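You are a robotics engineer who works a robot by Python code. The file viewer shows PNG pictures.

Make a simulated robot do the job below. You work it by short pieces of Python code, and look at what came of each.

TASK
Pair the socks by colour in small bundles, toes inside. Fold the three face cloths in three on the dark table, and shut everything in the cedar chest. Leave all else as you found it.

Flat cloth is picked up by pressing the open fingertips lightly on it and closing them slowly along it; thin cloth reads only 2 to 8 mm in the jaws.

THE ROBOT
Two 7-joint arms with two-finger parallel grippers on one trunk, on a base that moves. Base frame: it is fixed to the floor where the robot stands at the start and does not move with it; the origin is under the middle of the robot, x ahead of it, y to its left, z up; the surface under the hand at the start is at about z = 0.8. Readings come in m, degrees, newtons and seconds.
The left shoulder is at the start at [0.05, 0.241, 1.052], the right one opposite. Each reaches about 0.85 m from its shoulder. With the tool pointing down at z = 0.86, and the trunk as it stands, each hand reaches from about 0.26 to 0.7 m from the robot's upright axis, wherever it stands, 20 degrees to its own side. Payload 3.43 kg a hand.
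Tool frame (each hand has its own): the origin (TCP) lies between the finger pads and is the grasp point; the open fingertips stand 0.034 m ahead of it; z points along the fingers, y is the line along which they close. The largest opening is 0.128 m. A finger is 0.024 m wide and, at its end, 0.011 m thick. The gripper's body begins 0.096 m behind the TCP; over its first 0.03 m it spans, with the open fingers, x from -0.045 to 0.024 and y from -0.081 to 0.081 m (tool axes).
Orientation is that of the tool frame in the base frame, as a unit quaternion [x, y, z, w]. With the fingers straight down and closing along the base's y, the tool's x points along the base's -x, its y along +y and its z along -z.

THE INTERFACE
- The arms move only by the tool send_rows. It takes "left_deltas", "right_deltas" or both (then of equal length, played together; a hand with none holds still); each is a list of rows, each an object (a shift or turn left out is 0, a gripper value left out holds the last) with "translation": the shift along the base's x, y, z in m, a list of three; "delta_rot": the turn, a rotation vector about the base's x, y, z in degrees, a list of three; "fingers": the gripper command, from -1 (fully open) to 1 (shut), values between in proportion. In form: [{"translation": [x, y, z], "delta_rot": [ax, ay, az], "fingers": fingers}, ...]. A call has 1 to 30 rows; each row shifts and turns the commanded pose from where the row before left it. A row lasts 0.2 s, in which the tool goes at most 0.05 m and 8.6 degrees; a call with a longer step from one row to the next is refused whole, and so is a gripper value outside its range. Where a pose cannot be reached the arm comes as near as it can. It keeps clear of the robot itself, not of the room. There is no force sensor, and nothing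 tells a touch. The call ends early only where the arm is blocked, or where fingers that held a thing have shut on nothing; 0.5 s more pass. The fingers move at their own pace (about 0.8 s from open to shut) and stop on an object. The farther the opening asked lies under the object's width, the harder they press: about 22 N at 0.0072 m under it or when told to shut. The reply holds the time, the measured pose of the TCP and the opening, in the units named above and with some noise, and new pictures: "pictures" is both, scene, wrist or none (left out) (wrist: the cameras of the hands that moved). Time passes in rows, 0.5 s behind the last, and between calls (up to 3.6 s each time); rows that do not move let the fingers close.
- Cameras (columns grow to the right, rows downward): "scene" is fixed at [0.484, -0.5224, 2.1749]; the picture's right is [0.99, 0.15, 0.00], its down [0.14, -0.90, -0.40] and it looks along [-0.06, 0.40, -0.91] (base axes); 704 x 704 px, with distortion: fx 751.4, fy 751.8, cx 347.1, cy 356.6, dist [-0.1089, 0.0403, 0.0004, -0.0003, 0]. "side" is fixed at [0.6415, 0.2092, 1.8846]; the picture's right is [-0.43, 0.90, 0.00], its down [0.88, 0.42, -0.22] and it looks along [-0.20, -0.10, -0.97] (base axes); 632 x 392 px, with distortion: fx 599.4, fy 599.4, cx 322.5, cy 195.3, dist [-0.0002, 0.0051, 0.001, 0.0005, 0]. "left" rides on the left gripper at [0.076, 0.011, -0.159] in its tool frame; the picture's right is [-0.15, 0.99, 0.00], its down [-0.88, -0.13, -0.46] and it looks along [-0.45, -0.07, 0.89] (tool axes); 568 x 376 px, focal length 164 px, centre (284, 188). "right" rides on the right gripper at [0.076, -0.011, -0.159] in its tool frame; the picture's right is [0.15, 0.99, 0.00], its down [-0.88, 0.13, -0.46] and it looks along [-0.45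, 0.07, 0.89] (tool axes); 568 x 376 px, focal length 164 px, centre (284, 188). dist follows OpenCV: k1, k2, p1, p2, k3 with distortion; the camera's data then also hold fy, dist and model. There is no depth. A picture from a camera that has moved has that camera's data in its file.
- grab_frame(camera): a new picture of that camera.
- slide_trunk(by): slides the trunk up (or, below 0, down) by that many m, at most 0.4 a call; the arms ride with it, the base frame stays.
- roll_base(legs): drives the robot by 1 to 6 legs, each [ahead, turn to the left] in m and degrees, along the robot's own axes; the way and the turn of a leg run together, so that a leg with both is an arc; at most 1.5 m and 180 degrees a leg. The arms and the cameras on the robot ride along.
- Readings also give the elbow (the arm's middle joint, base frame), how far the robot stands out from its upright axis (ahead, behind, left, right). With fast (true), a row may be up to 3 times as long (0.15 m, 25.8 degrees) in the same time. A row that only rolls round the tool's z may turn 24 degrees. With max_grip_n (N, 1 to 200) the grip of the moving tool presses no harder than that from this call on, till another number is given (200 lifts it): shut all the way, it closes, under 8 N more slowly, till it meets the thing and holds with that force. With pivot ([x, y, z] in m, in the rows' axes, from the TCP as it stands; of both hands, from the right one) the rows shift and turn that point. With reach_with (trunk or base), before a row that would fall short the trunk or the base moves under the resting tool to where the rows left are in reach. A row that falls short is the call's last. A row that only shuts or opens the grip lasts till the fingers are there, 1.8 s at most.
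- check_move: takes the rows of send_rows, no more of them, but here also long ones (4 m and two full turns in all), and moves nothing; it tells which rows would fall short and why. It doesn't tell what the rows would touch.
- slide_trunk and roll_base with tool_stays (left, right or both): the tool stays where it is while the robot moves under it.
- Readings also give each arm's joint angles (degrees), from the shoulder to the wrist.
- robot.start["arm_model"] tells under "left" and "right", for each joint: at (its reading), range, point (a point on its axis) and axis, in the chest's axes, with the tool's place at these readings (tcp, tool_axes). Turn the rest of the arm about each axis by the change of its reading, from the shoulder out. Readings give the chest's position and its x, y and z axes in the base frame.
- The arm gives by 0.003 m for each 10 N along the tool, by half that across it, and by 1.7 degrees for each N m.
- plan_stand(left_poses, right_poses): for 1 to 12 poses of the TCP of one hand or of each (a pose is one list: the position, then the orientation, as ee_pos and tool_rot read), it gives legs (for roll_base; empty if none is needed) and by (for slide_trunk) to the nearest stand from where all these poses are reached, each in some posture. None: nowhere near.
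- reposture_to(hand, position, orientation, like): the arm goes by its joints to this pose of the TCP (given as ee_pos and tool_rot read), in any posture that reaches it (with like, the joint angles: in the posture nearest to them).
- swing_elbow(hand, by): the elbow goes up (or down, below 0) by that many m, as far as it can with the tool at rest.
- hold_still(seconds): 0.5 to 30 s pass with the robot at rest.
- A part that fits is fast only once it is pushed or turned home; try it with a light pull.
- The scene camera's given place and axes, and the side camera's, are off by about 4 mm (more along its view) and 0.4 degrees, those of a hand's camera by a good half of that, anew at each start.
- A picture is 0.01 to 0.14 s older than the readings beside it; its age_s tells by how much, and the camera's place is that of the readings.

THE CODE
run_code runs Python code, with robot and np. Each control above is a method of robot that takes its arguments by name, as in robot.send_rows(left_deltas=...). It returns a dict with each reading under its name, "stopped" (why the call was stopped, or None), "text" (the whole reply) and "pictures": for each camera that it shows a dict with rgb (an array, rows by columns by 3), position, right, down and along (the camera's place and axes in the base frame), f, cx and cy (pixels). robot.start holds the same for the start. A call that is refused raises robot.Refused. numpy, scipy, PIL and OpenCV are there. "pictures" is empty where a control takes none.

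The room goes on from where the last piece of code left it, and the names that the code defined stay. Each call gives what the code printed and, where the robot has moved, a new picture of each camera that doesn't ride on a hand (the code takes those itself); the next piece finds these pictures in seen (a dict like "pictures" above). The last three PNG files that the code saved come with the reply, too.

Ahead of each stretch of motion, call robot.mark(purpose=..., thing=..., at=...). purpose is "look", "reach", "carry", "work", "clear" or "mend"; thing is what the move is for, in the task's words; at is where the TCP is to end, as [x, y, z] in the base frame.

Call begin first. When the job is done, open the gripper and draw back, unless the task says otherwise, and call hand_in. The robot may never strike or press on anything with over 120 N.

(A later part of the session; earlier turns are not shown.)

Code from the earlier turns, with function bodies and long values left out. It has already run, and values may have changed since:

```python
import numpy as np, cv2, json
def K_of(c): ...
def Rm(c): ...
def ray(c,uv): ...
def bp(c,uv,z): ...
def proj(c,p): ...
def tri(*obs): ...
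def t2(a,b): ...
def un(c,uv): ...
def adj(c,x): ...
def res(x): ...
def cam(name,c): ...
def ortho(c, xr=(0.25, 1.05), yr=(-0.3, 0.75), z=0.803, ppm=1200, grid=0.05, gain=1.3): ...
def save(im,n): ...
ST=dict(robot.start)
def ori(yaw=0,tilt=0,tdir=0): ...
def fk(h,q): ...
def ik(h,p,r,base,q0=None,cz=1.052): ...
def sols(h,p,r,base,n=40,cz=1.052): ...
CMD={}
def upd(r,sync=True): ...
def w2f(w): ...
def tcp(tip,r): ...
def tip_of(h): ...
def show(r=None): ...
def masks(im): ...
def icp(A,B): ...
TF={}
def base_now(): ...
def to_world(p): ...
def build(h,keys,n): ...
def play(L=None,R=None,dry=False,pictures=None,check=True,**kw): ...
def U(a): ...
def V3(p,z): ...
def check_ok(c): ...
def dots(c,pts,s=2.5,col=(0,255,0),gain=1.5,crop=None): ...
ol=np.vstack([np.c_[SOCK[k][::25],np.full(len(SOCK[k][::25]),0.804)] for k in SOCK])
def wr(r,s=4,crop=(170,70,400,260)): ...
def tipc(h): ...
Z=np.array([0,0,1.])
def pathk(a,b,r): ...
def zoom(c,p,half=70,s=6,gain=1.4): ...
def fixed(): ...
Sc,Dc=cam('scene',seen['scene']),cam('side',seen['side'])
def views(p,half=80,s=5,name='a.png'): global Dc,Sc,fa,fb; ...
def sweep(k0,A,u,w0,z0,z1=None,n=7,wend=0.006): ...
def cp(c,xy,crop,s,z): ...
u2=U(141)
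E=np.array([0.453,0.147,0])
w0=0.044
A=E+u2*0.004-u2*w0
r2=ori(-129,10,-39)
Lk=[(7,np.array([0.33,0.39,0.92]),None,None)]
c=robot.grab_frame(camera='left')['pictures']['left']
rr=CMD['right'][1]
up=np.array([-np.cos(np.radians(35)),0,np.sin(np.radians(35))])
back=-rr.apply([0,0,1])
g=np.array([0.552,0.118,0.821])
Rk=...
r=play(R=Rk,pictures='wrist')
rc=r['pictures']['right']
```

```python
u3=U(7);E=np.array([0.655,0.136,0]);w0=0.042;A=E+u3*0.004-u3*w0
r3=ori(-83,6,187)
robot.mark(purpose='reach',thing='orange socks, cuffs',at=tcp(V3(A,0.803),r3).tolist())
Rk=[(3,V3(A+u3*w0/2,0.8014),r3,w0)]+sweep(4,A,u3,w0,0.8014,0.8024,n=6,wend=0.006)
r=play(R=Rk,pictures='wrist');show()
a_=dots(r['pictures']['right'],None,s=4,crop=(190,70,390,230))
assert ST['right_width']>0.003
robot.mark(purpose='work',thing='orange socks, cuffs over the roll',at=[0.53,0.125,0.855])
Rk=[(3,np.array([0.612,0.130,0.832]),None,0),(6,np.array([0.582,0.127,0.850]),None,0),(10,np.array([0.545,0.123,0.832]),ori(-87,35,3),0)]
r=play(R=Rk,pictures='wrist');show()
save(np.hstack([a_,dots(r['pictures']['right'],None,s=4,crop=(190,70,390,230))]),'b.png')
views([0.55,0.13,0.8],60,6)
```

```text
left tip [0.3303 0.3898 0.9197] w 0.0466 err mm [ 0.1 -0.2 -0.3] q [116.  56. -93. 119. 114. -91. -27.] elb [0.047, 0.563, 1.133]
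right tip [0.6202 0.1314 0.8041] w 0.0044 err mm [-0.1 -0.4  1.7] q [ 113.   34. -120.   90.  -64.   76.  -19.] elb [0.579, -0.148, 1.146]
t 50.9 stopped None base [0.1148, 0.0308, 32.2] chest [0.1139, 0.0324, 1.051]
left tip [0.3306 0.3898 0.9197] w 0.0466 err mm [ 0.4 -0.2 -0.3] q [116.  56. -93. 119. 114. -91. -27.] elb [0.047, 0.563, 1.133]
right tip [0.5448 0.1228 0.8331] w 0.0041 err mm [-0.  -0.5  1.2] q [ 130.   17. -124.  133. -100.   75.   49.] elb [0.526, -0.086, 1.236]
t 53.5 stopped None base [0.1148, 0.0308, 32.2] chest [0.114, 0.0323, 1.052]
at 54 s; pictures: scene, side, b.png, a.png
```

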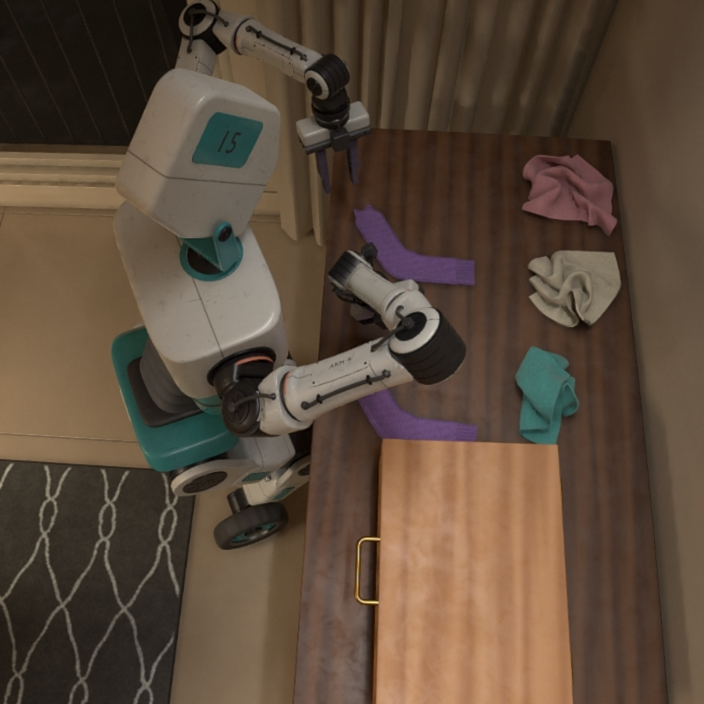

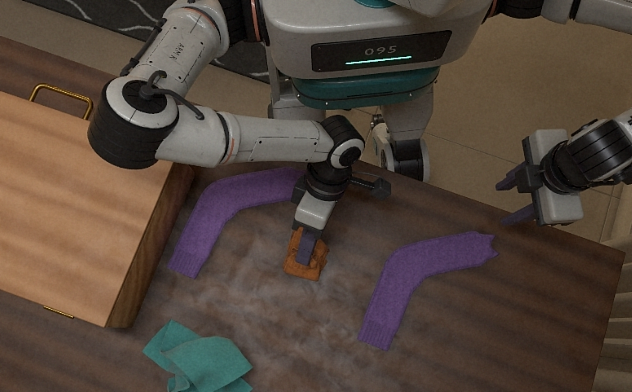

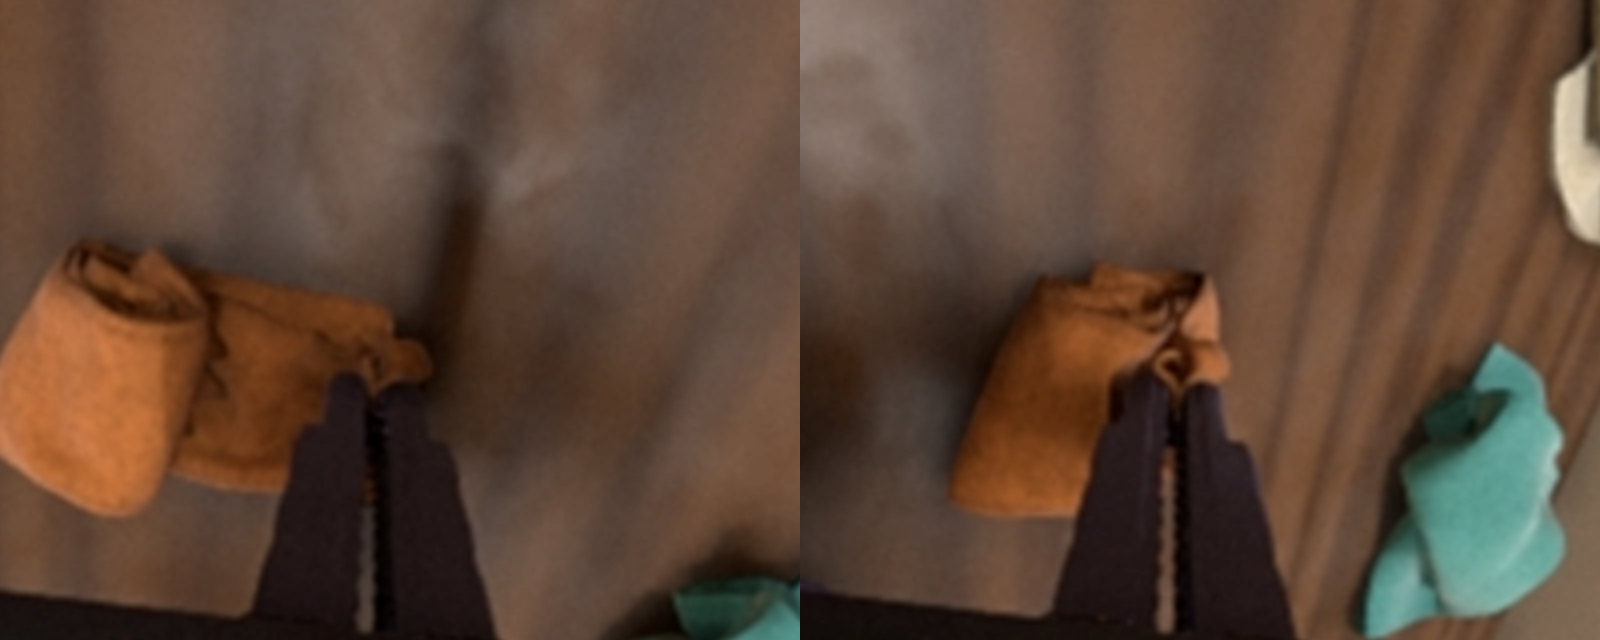

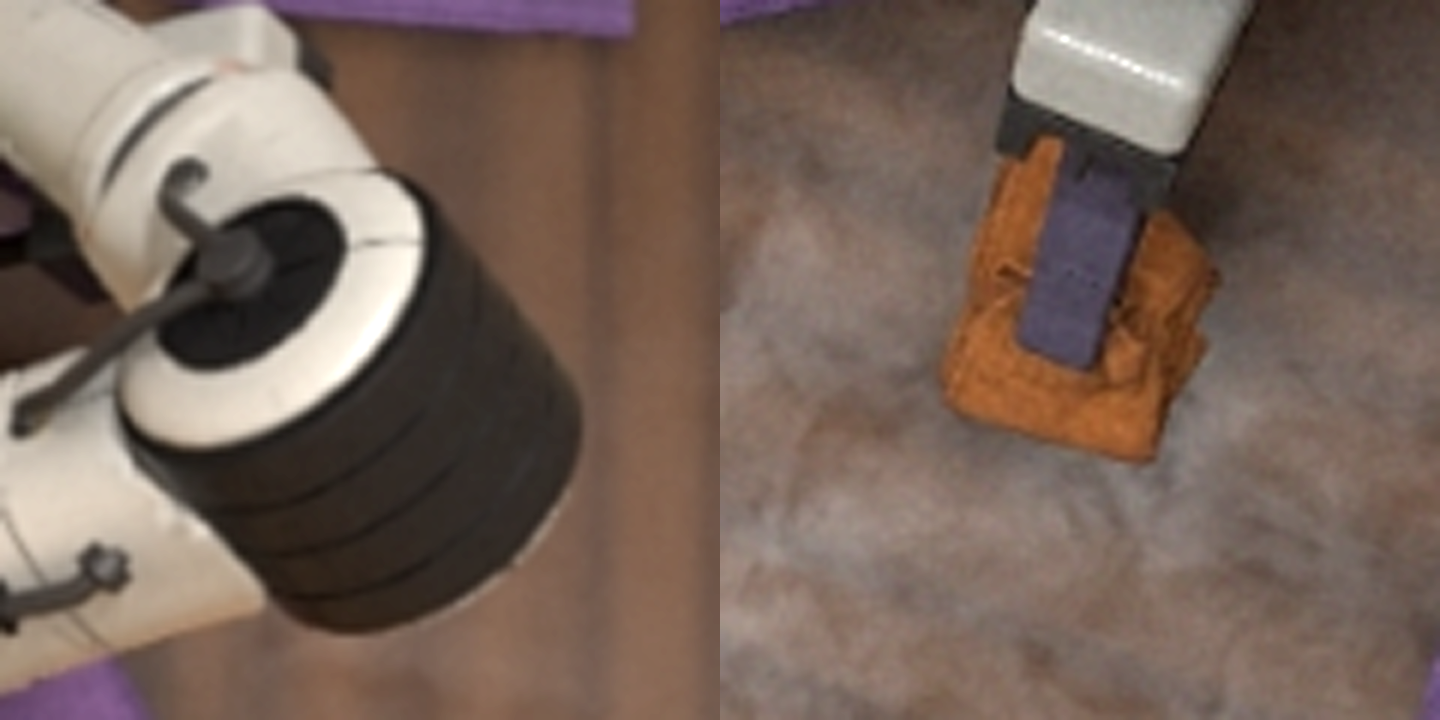

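```python
rr=CMD['right'][1];back=-rr.apply([0,0,1]);up=np.array([np.cos(np.radians(35)),0,np.sin(np.radians(35))])
g=tipc('right')
robot.mark(purpose='clear',thing='orange socks',at=[0.49,0.12,0.90])
uLp=U(0.8);uFp=U(126.5);W0=0.046
cuffE=np.array([0.6605,-0.068,0]);cA=cuffE-0.053*uLp
toeA=np.array([0.4035,0.066,0])-0.040*uFp
rR=ori(-89.2,11,-89.2);rL=ori(-53.5,22,-53.5)
Rk=[(1,g,rr,0.012),(3,g+up*0.006,None,0.024),(6,g+up*0.008+back*0.032+np.array([-0.008,0,0]),None,None),(8,g+up*0.012+back*0.055+np.array([-0.008,0,0]),rr,0.026)]
r=play(R=Rk)
robot.mark(purpose='reach',thing='purple sock',at=tcp(V3(cA,0.803),rR).tolist())
Rk=[(5,np.array([0.58,0.03,0.90]),None,None),(9,V3(cA+uLp*W0/2+np.array([0,0.02,0]),0.862),rR,W0),(14,V3(cA+uLp*W0/2,0.825),None,None)]
Lk=[(2,tipc('left'),None,None),(9,np.array([0.39,0.17,0.895]),None,None),(13,V3(toeA+uFp*0.015,0.85),rL,None),(16,V3(toeA,0.826),None,0.046)]
r=play(L=Lk,R=Rk,pictures='wrist');show()
views([0.55,0.08,0.8],90,4.4)
save(dots(r['pictures']['left'],ol,s=3,crop=(150,60,430,240)),'b.png');save(dots(r['pictures']['right'],ol,s=2.5),'c.png')
```

```text
left tip [0.4281 0.034  0.8254] w 0.0466 err mm [ 0.8  0.1 -0.6] q [110.  -1. -99. 113.  94. -54.  31.] elb [0.292, 0.396, 1.1529]
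right tip [ 0.6304 -0.069   0.8256] w 0.0459 err mm [-0.1 -0.8  0.6] q [ 125.   63. -125.  113.  -80.   92.  -14.] elb [0.54, -0.303, 1.132]
t 59.3 stopped None base [0.1148, 0.0308, 32.2] chest [0.114, 0.0324, 1.0517]
at 59 s; pictures: scene, side, a.png, b.png, c.png
```

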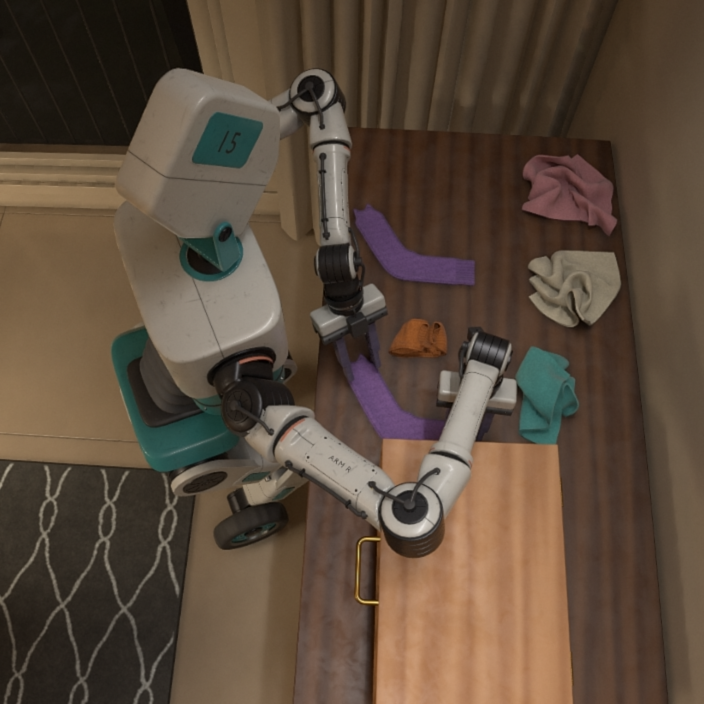

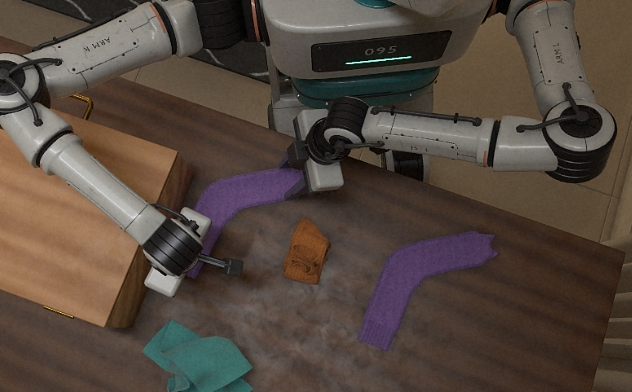

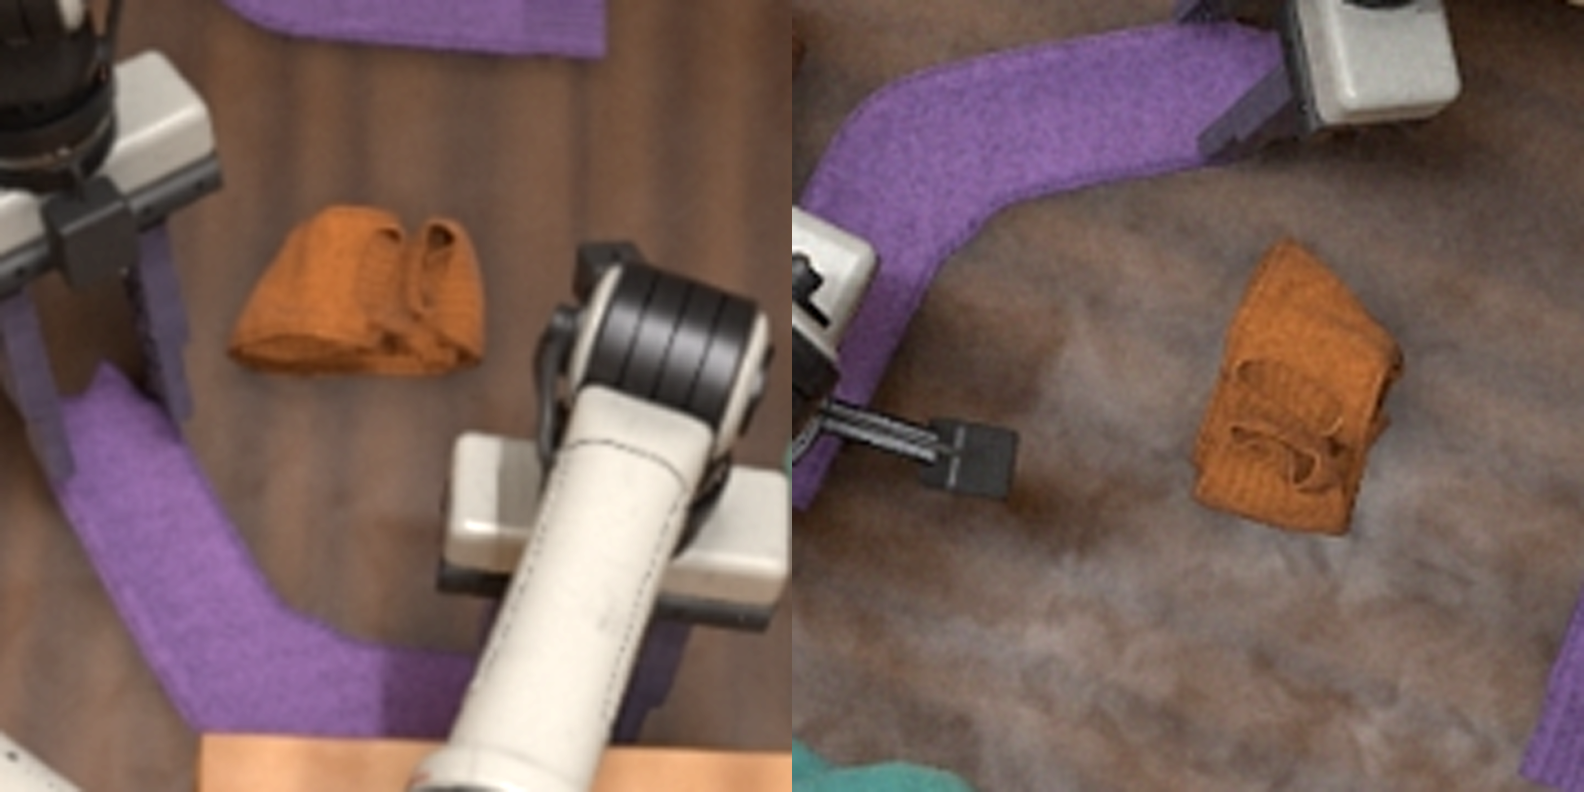

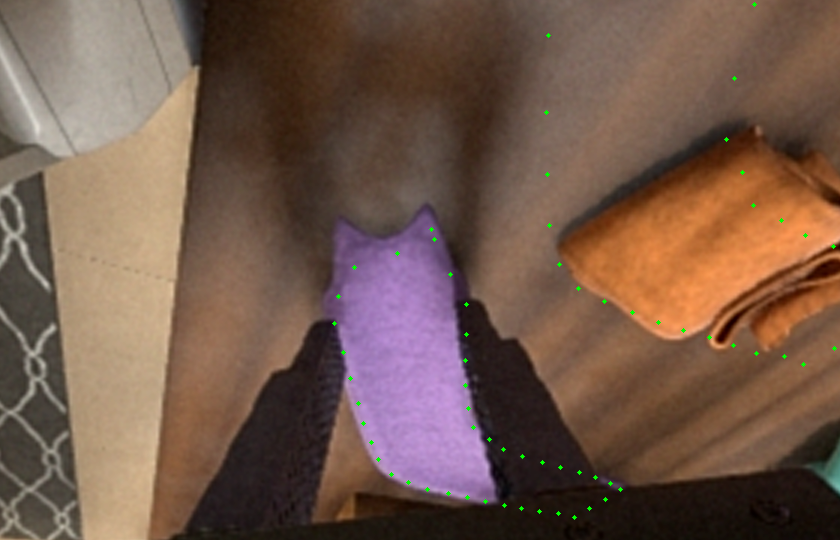

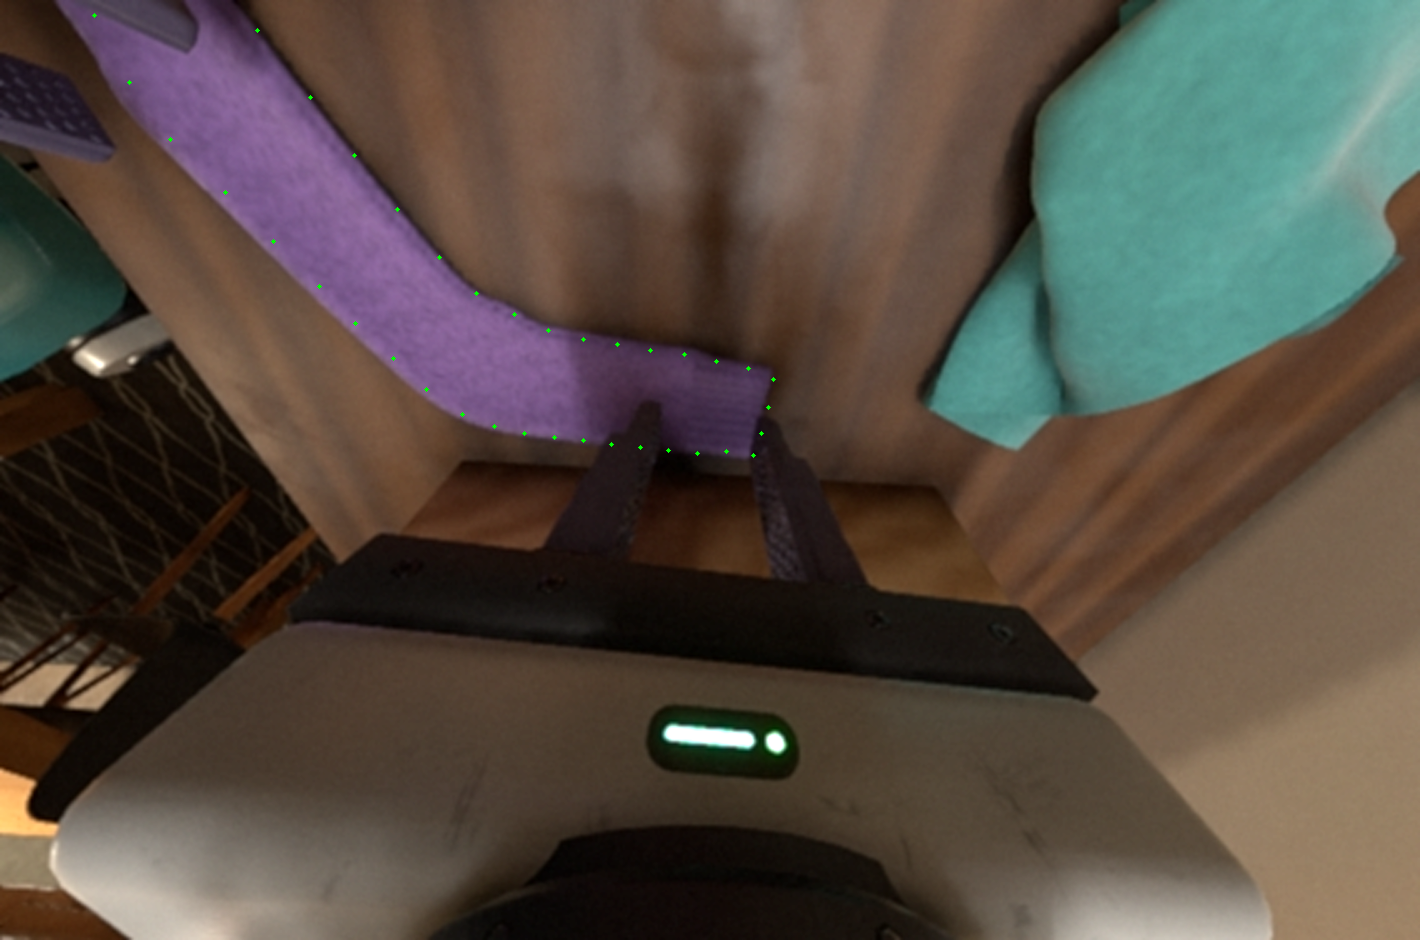

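```python
Rk=[(3,V3(cA+uLp*W0/2,0.8026),None,W0)]+sweep(4,cA,uLp,W0,0.8026,n=6,wend=0.005)
Lk=[(3,V3(toeA,0.805),None,0.046),(4,None,None,0.046),(10,None,None,0),(12,None,None,0)]
r=play(L=Lk,R=Rk,pictures='wrist');show();save(wr(r,3.5),'b.png')
assert ST['right_width']>0.002 and ST['left_width']>0.002
aL,aR=tipc('left'),tipc('right')
bL,bR=V3(TF['p1','p2'](aL[:2]),aL[2]),V3(TF['p1','p2'](aR[:2]),aR[2]-0.002)
dv=(aR-aL)[:2];dv/=np.linalg.norm(dv);nH=np.array([dv[1],-dv[0],0]);print(bL,bR,nH)
robot.mark(purpose='carry',thing='purple sock',at=(bR+Z*0.034).tolist())
rL2=ori(-52.5,12,-52.5);rR2=ori(-88.2,0)
bL[2]=0.8035
def pathk(a,b,r): return [(5,a+Z*0.105+np.array([0,0.02,0]),None,0),(9,a+(b-a)*.42+Z*0.135,None,0),(15,b+nH*0.045+Z*0.105,r,0),(19,b+nH*0.032+Z*0.055,None,0),(22,b+nH*0.006+Z*0.022,None,0),(25,b+Z*0.004,None,0)]
r=play(L=pathk(aL,bL,rL2),R=pathk(aR,bR,rR2),pictures='wrist');show()
views([0.5,0.3,0.8],90,4.4)
save(dots(r['pictures']['right'],ol,s=2.5),'c.png')
```

```text
left tip [0.428  0.0339 0.8064] w 0.0037 err mm [0.6 0.3 1.3] q [ 108.   -2. -101.  114.   90.  -53.   32.] elb [0.296, 0.396, 1.142]
right tip [ 0.6103 -0.0693  0.8044] w 0.0034 err mm [ 0.1 -0.6  1.8] q [ 122.   64. -125.  118.  -82.   90.  -10.] elb [0.54, -0.306, 1.124]
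t 62.8 stopped None base [0.1148, 0.0308, 32.2] chest [0.1137, 0.0324, 1.0517]
[0.3895 0.3918 0.805 ] [0.5741 0.2926 0.8006] [-0.4894 -0.872   0.    ]
left tip [0.39   0.3915 0.8079] w 0.0037 err mm [ 0.4 -0.3  0.3] q [ 99.  51. -98. 113. 100. -76. -23.] elb [0.086, 0.568, 1.084]
right tip [0.5739 0.2917 0.8062] w 0.0034 err mm [-0.4 -0.9  1.6] q [ 106.    6. -113.   69.  -67.   78.   -3.] elb [0.546, -0.002, 1.133]
t 68.3 stopped None base [0.1148, 0.0308, 32.2] chest [0.1138, 0.0322, 1.053]
at 68 s; pictures: scene, side, b.png, a.png, c.png
```

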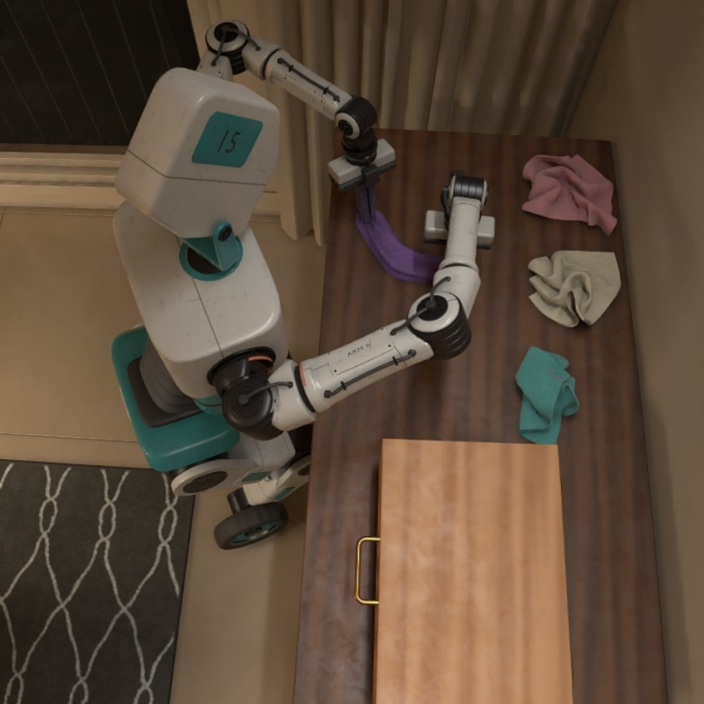

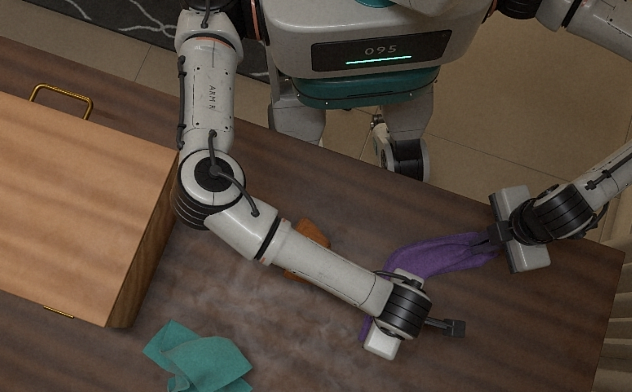

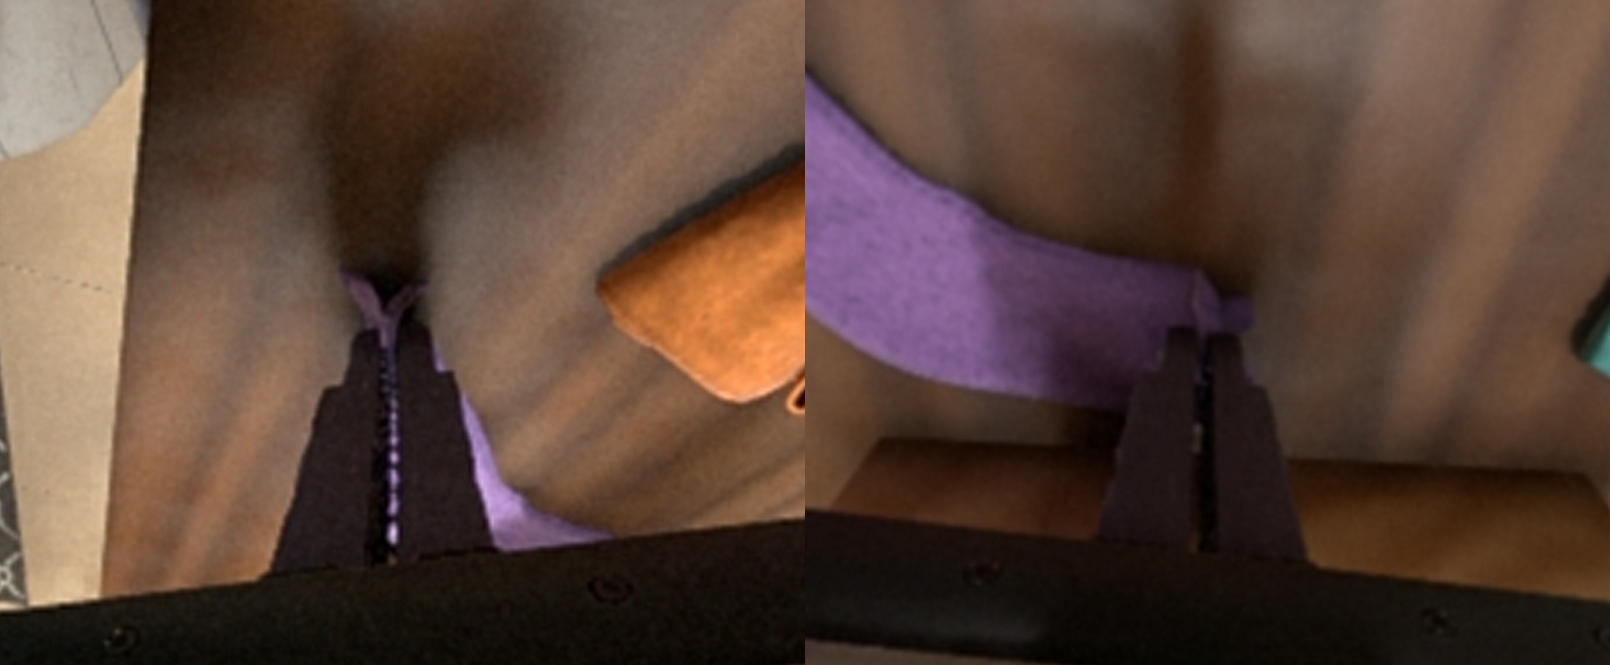

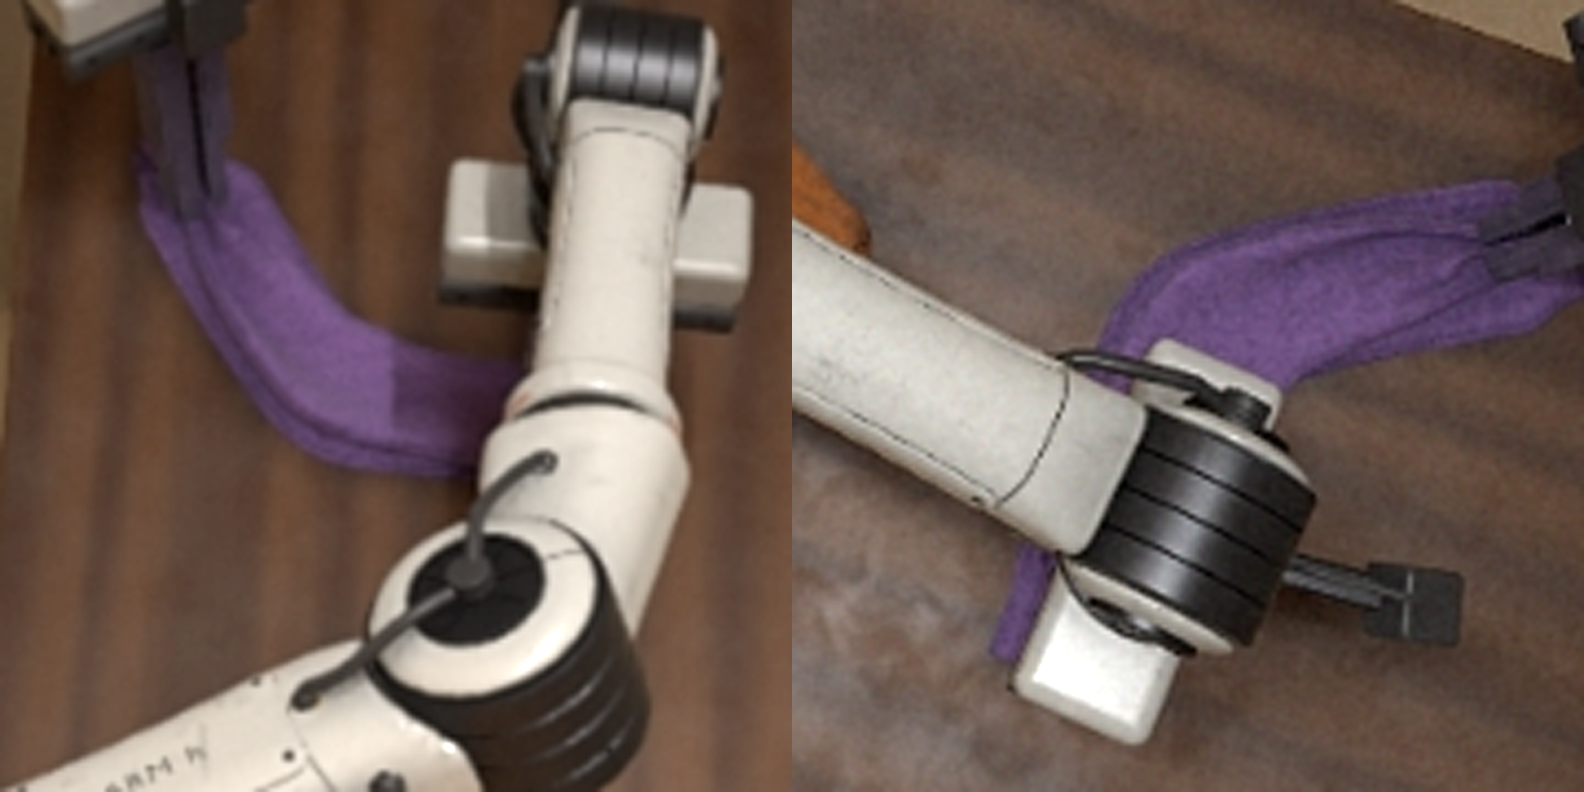

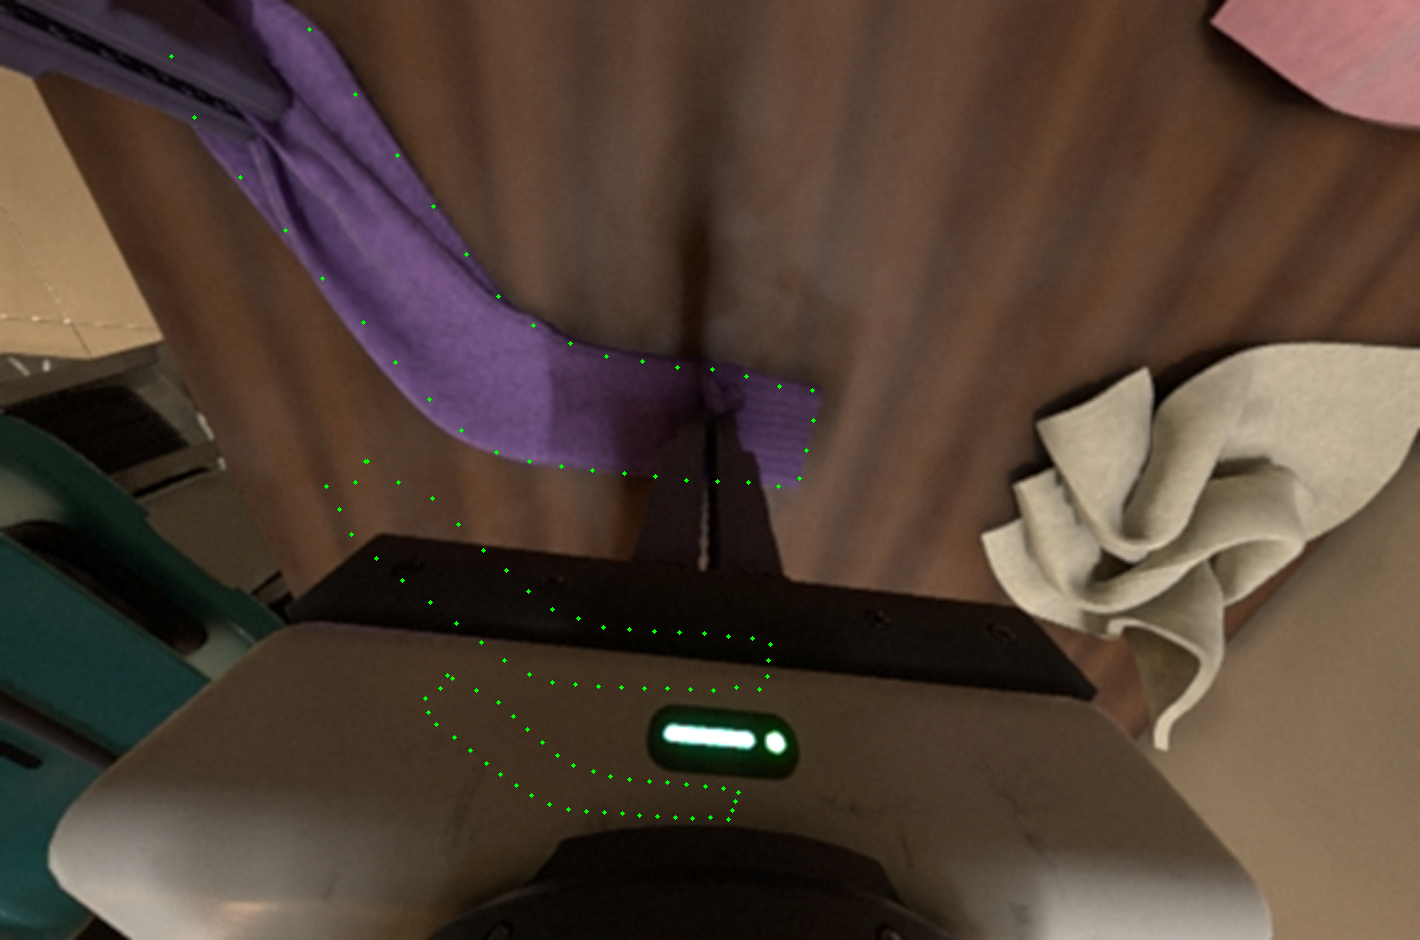

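```python
uL2=U(1.7);uF2=U(127.6);T2=np.array([0.3665,0.4235,0])
c0=tipc('right')+Z*0.001;t0=tipc('left')
robot.mark(purpose='clear',thing='purple sock',at=[0.68,0.22,0.92])
Rk=[(1,c0,None,0.011)]+[(1+i,c0+uL2*0.0036*i,None,min(0.011+0.0072*i,0.048)) for i in range(1,7)]+[(10,c0+uL2*0.025+Z*0.035,CMD['right'][1],None),(19,np.array([0.67,0.21,0.885]),ori(-100),0.044)]
w0=0.052;A=T2+uF2*0.003-uF2*w0;rT=ori(-142.4,5,127.6+180)
Lk=[(1,t0,None,0.011),(6,None,None,0.05),(7,t0,None,None),(9,t0+Z*0.025,CMD['left'][1],None),(23,V3(A+uF2*w0/2,0.828),rT,w0)]
r=play(L=Lk,R=Rk,pictures='wrist');show()
views([0.48,0.27,0.8],100,4)
save(np.hstack([ortho(c_,(0.33,0.66),(0.22,0.46),z=0.805,ppm=2400,grid=0.02) for c_ in(Dc,r['pictures']['left'])]),'b.png')
```

```text
left tip [0.3806 0.4047 0.8275] w 0.0527 err mm [ 0.2 -0.6 -0.5] q [ 100.   48.  -94.  112.  100.  -86. -111.] elb [0.102, 0.564, 1.09]
right tip [0.6699 0.2092 0.8855] w 0.0439 err mm [ 0.  -0.7  0.5] q [ 113.   19. -113.   65.  -64.   87.   -8.] elb [0.563, -0.071, 1.163]
t 73.4 stopped None base [0.1148, 0.0308, 32.2] chest [0.114, 0.0323, 1.0518]
at 73 s; pictures: scene, side, a.png, b.png
```

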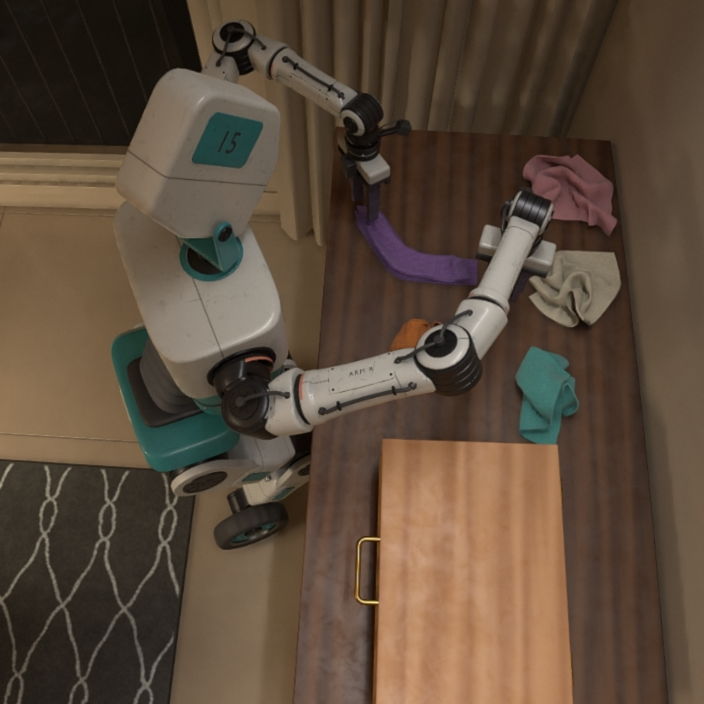

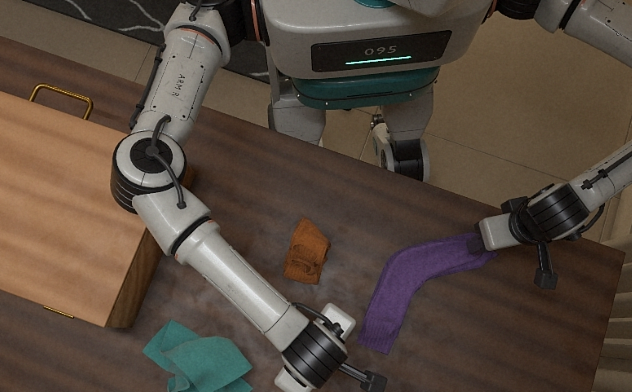

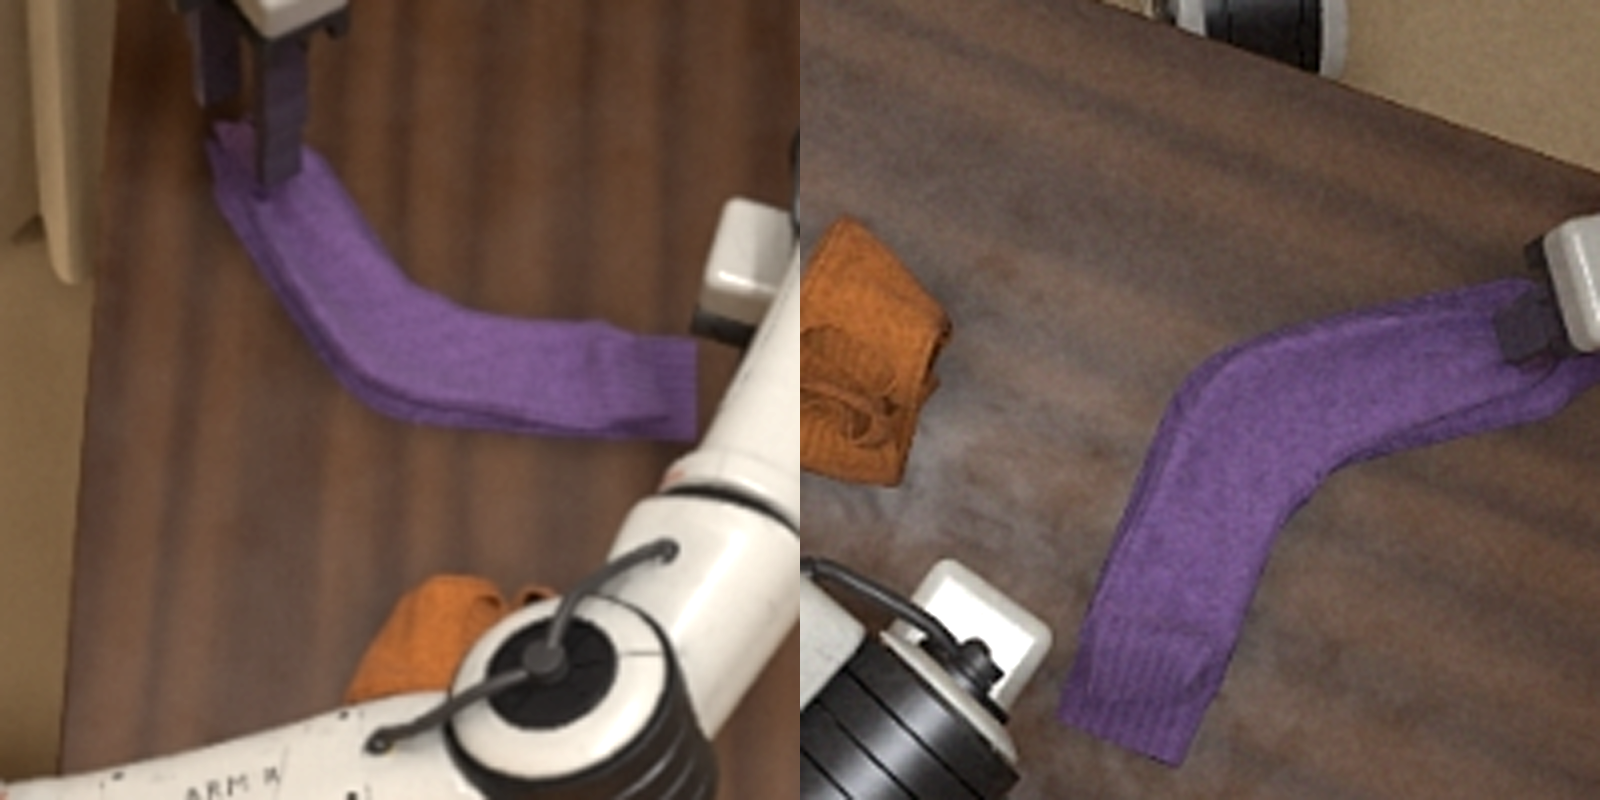

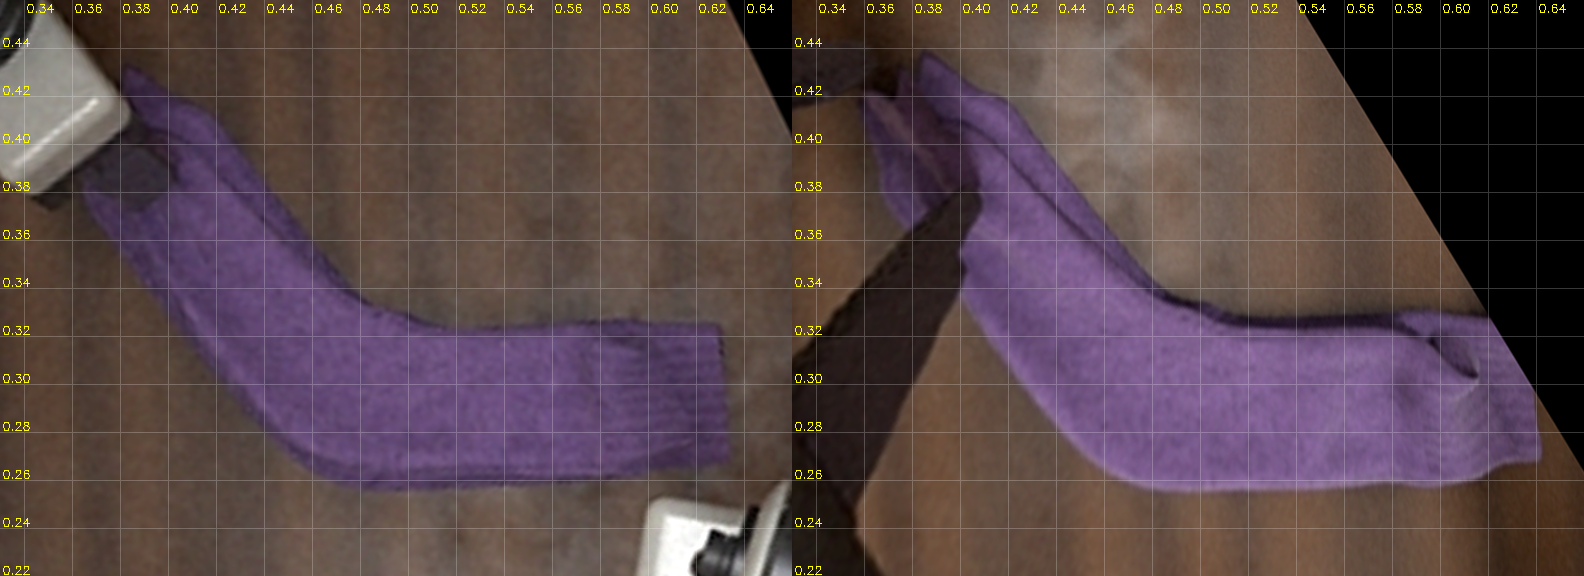

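```python
robot.mark(purpose='reach',thing='purple socks, toes',at=tcp(V3(A,0.803),rT).tolist())
r=play(L=[(3,V3(A+uF2*w0/2,0.8012),rT,w0)]+sweep(4,A,uF2,w0,0.8012,0.8022),pictures='wrist');show()
a_=dots(r['pictures']['left'],None,s=3.5,crop=(190,80,420,230))
assert ST['left_width']>0.005
H2=np.array([0.470,0.292,0]);F=H2+uF2*0.044;G=H2+uL2*0.02+np.array([0,0.006,0]);P0=tipc('left')
robot.mark(purpose='work',thing='purple socks, toes folded in',at=V3(G,0.849).tolist())
Lk=[(3,V3(P0+(F-P0)*0.22,0.836),None,0),(6,V3(P0+(F-P0)*0.85,0.861),None,0),(9,V3(F+(G-F)*0.6,0.846),None,0),(13,V3(G,0.815),ori(-117,6,153),0)]
r=play(L=Lk,pictures='wrist');show()
save(np.hstack([a_,dots(r['pictures']['left'],None,s=3.5,crop=(190,80,420,230))]),'b.png')
views([0.48,0.3,0.8],70,5)
```

```text
left tip [0.3946 0.3878 0.8038] w 0.0071 err mm [-0.1  0.9  1.6] q [  97.   45.  -94.  111.   96.  -84. -108.] elb [0.12, 0.56, 1.078]
right tip [0.6697 0.2091 0.8856] w 0.0439 err mm [-0.3 -0.8  0.6] q [ 113.   19. -113.   65.  -64.   87.   -8.] elb [0.563, -0.071, 1.163]
t 77.2 stopped None base [0.1148, 0.0308, 32.2] chest [0.1137, 0.0322, 1.0518]
left tip [0.4905 0.2989 0.8154] w 0.0068 err mm [0.4 0.2 0.4] q [100.  11. -98.  82. 102. -92. -78.] elb [0.268, 0.456, 1.102]
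right tip [0.6698 0.2092 0.8856] w 0.0439 err mm [-0.2 -0.7  0.6] q [ 113.   19. -113.   65.  -64.   87.   -8.] elb [0.563, -0.07, 1.163]
t 80.1 stopped None base [0.1148, 0.0308, 32.2] chest [0.1139, 0.0324, 1.0517]
at 80 s; pictures: scene, side, b.png, a.png
```

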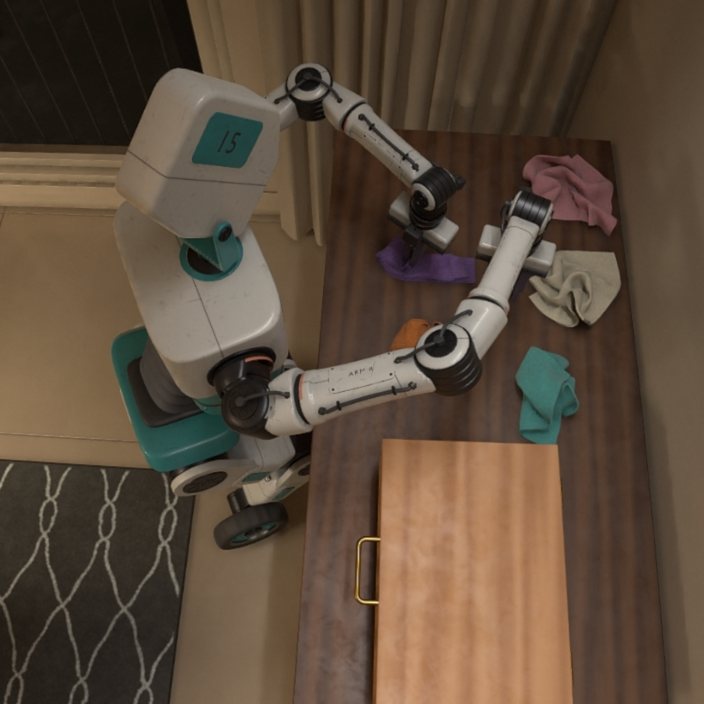

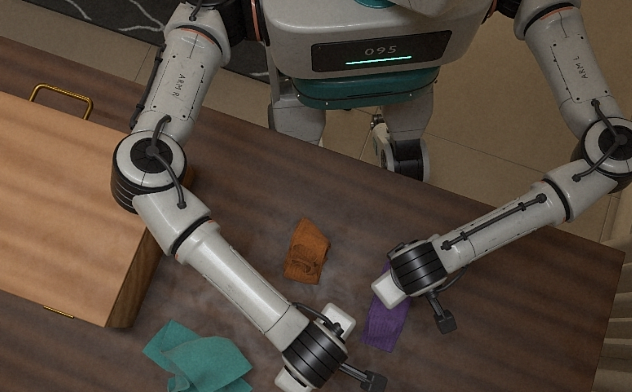

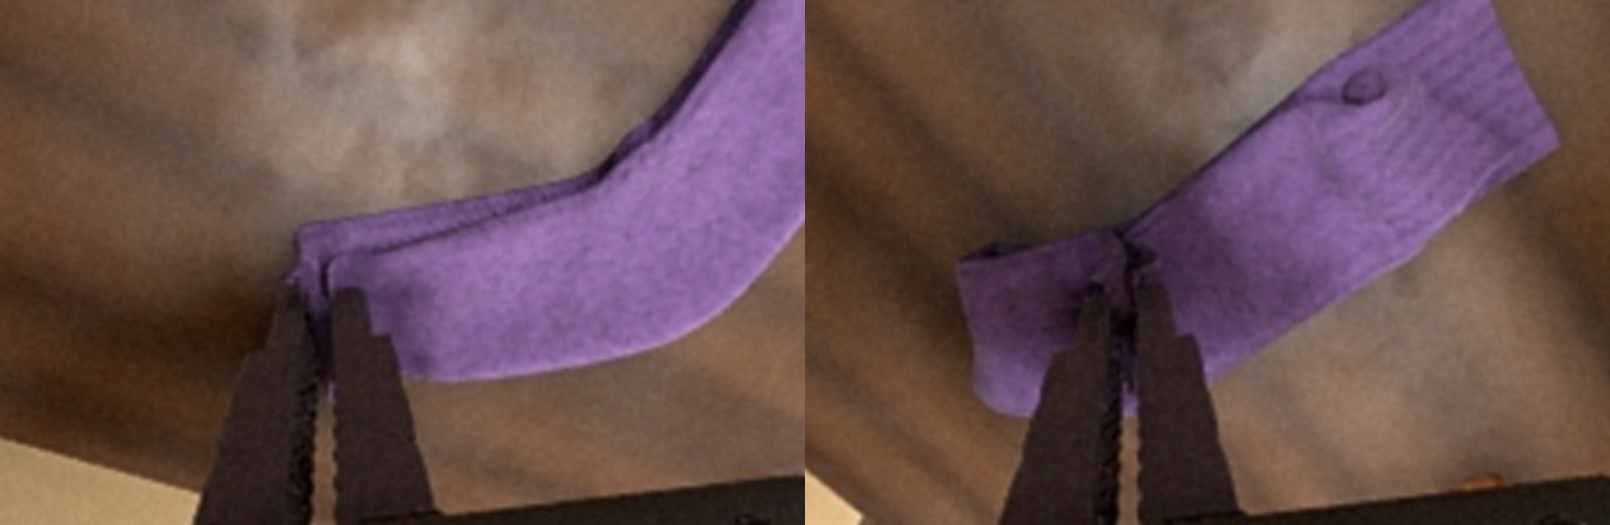

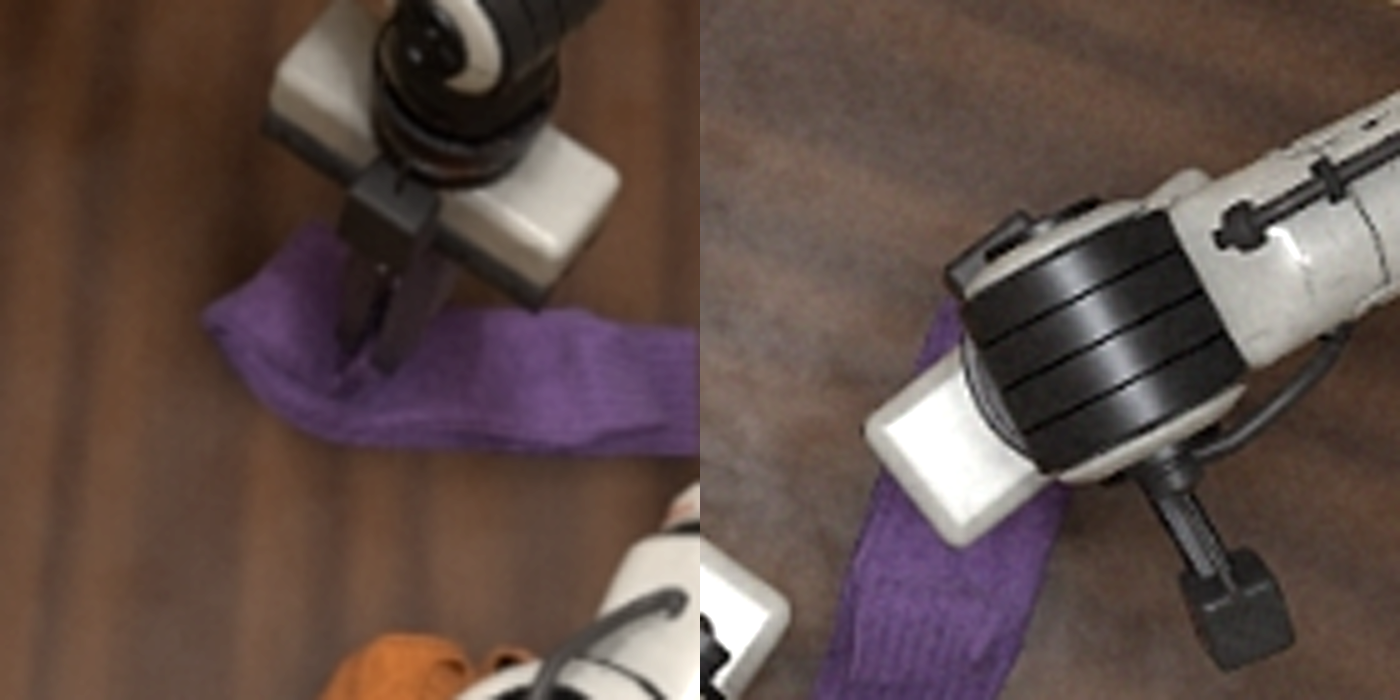

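```python
g=tipc('left')
robot.mark(purpose='clear',thing='purple socks',at=[0.36,0.55,0.95])
Lk=[(1,g,None,0.012),(4,g,None,0.03),(7,g+Z*0.05+U(-27)*0.004,CMD['left'][1],None),(17,np.array([0.37,0.55,0.92]),ori(-80),0.06)]
Rk=[(9,tipc('right'),CMD['right'][1],None),(18,np.array([0.47,0.30,0.855]),ori(-131,10,-41),0.044)]
r=play(L=Lk,R=Rk,pictures='wrist');show()
Sc,Dc=fixed()
save(np.hstack([ortho(c_,(0.38,0.66),(0.22,0.40),z=0.808,ppm=2800,grid=0.02) for c_ in(Sc,r['pictures']['right'])]),'b.png')
save(dots(r['pictures']['right'],None,s=4,crop=(190,60,430,230)),'a.png')
```

```text
left tip [0.3697 0.5507 0.9195] w 0.0598 err mm [-0.3  0.8 -0.5] q [ 112.   51.  -96.   88.  104. -101.  -74.] elb [0.075, 0.562, 1.128]
right tip [0.4701 0.299  0.8557] w 0.0439 err mm [ 0.1 -0.9  0.7] q [ 120.   -7. -115.   76.  -59.   82.   55.] elb [0.483, 0.043, 1.196]
t 85.0 stopped None base [0.1148, 0.0308, 32.2] chest [0.1139, 0.0324, 1.0523]
at 85 s; pictures: scene, side, b.png, a.png
```

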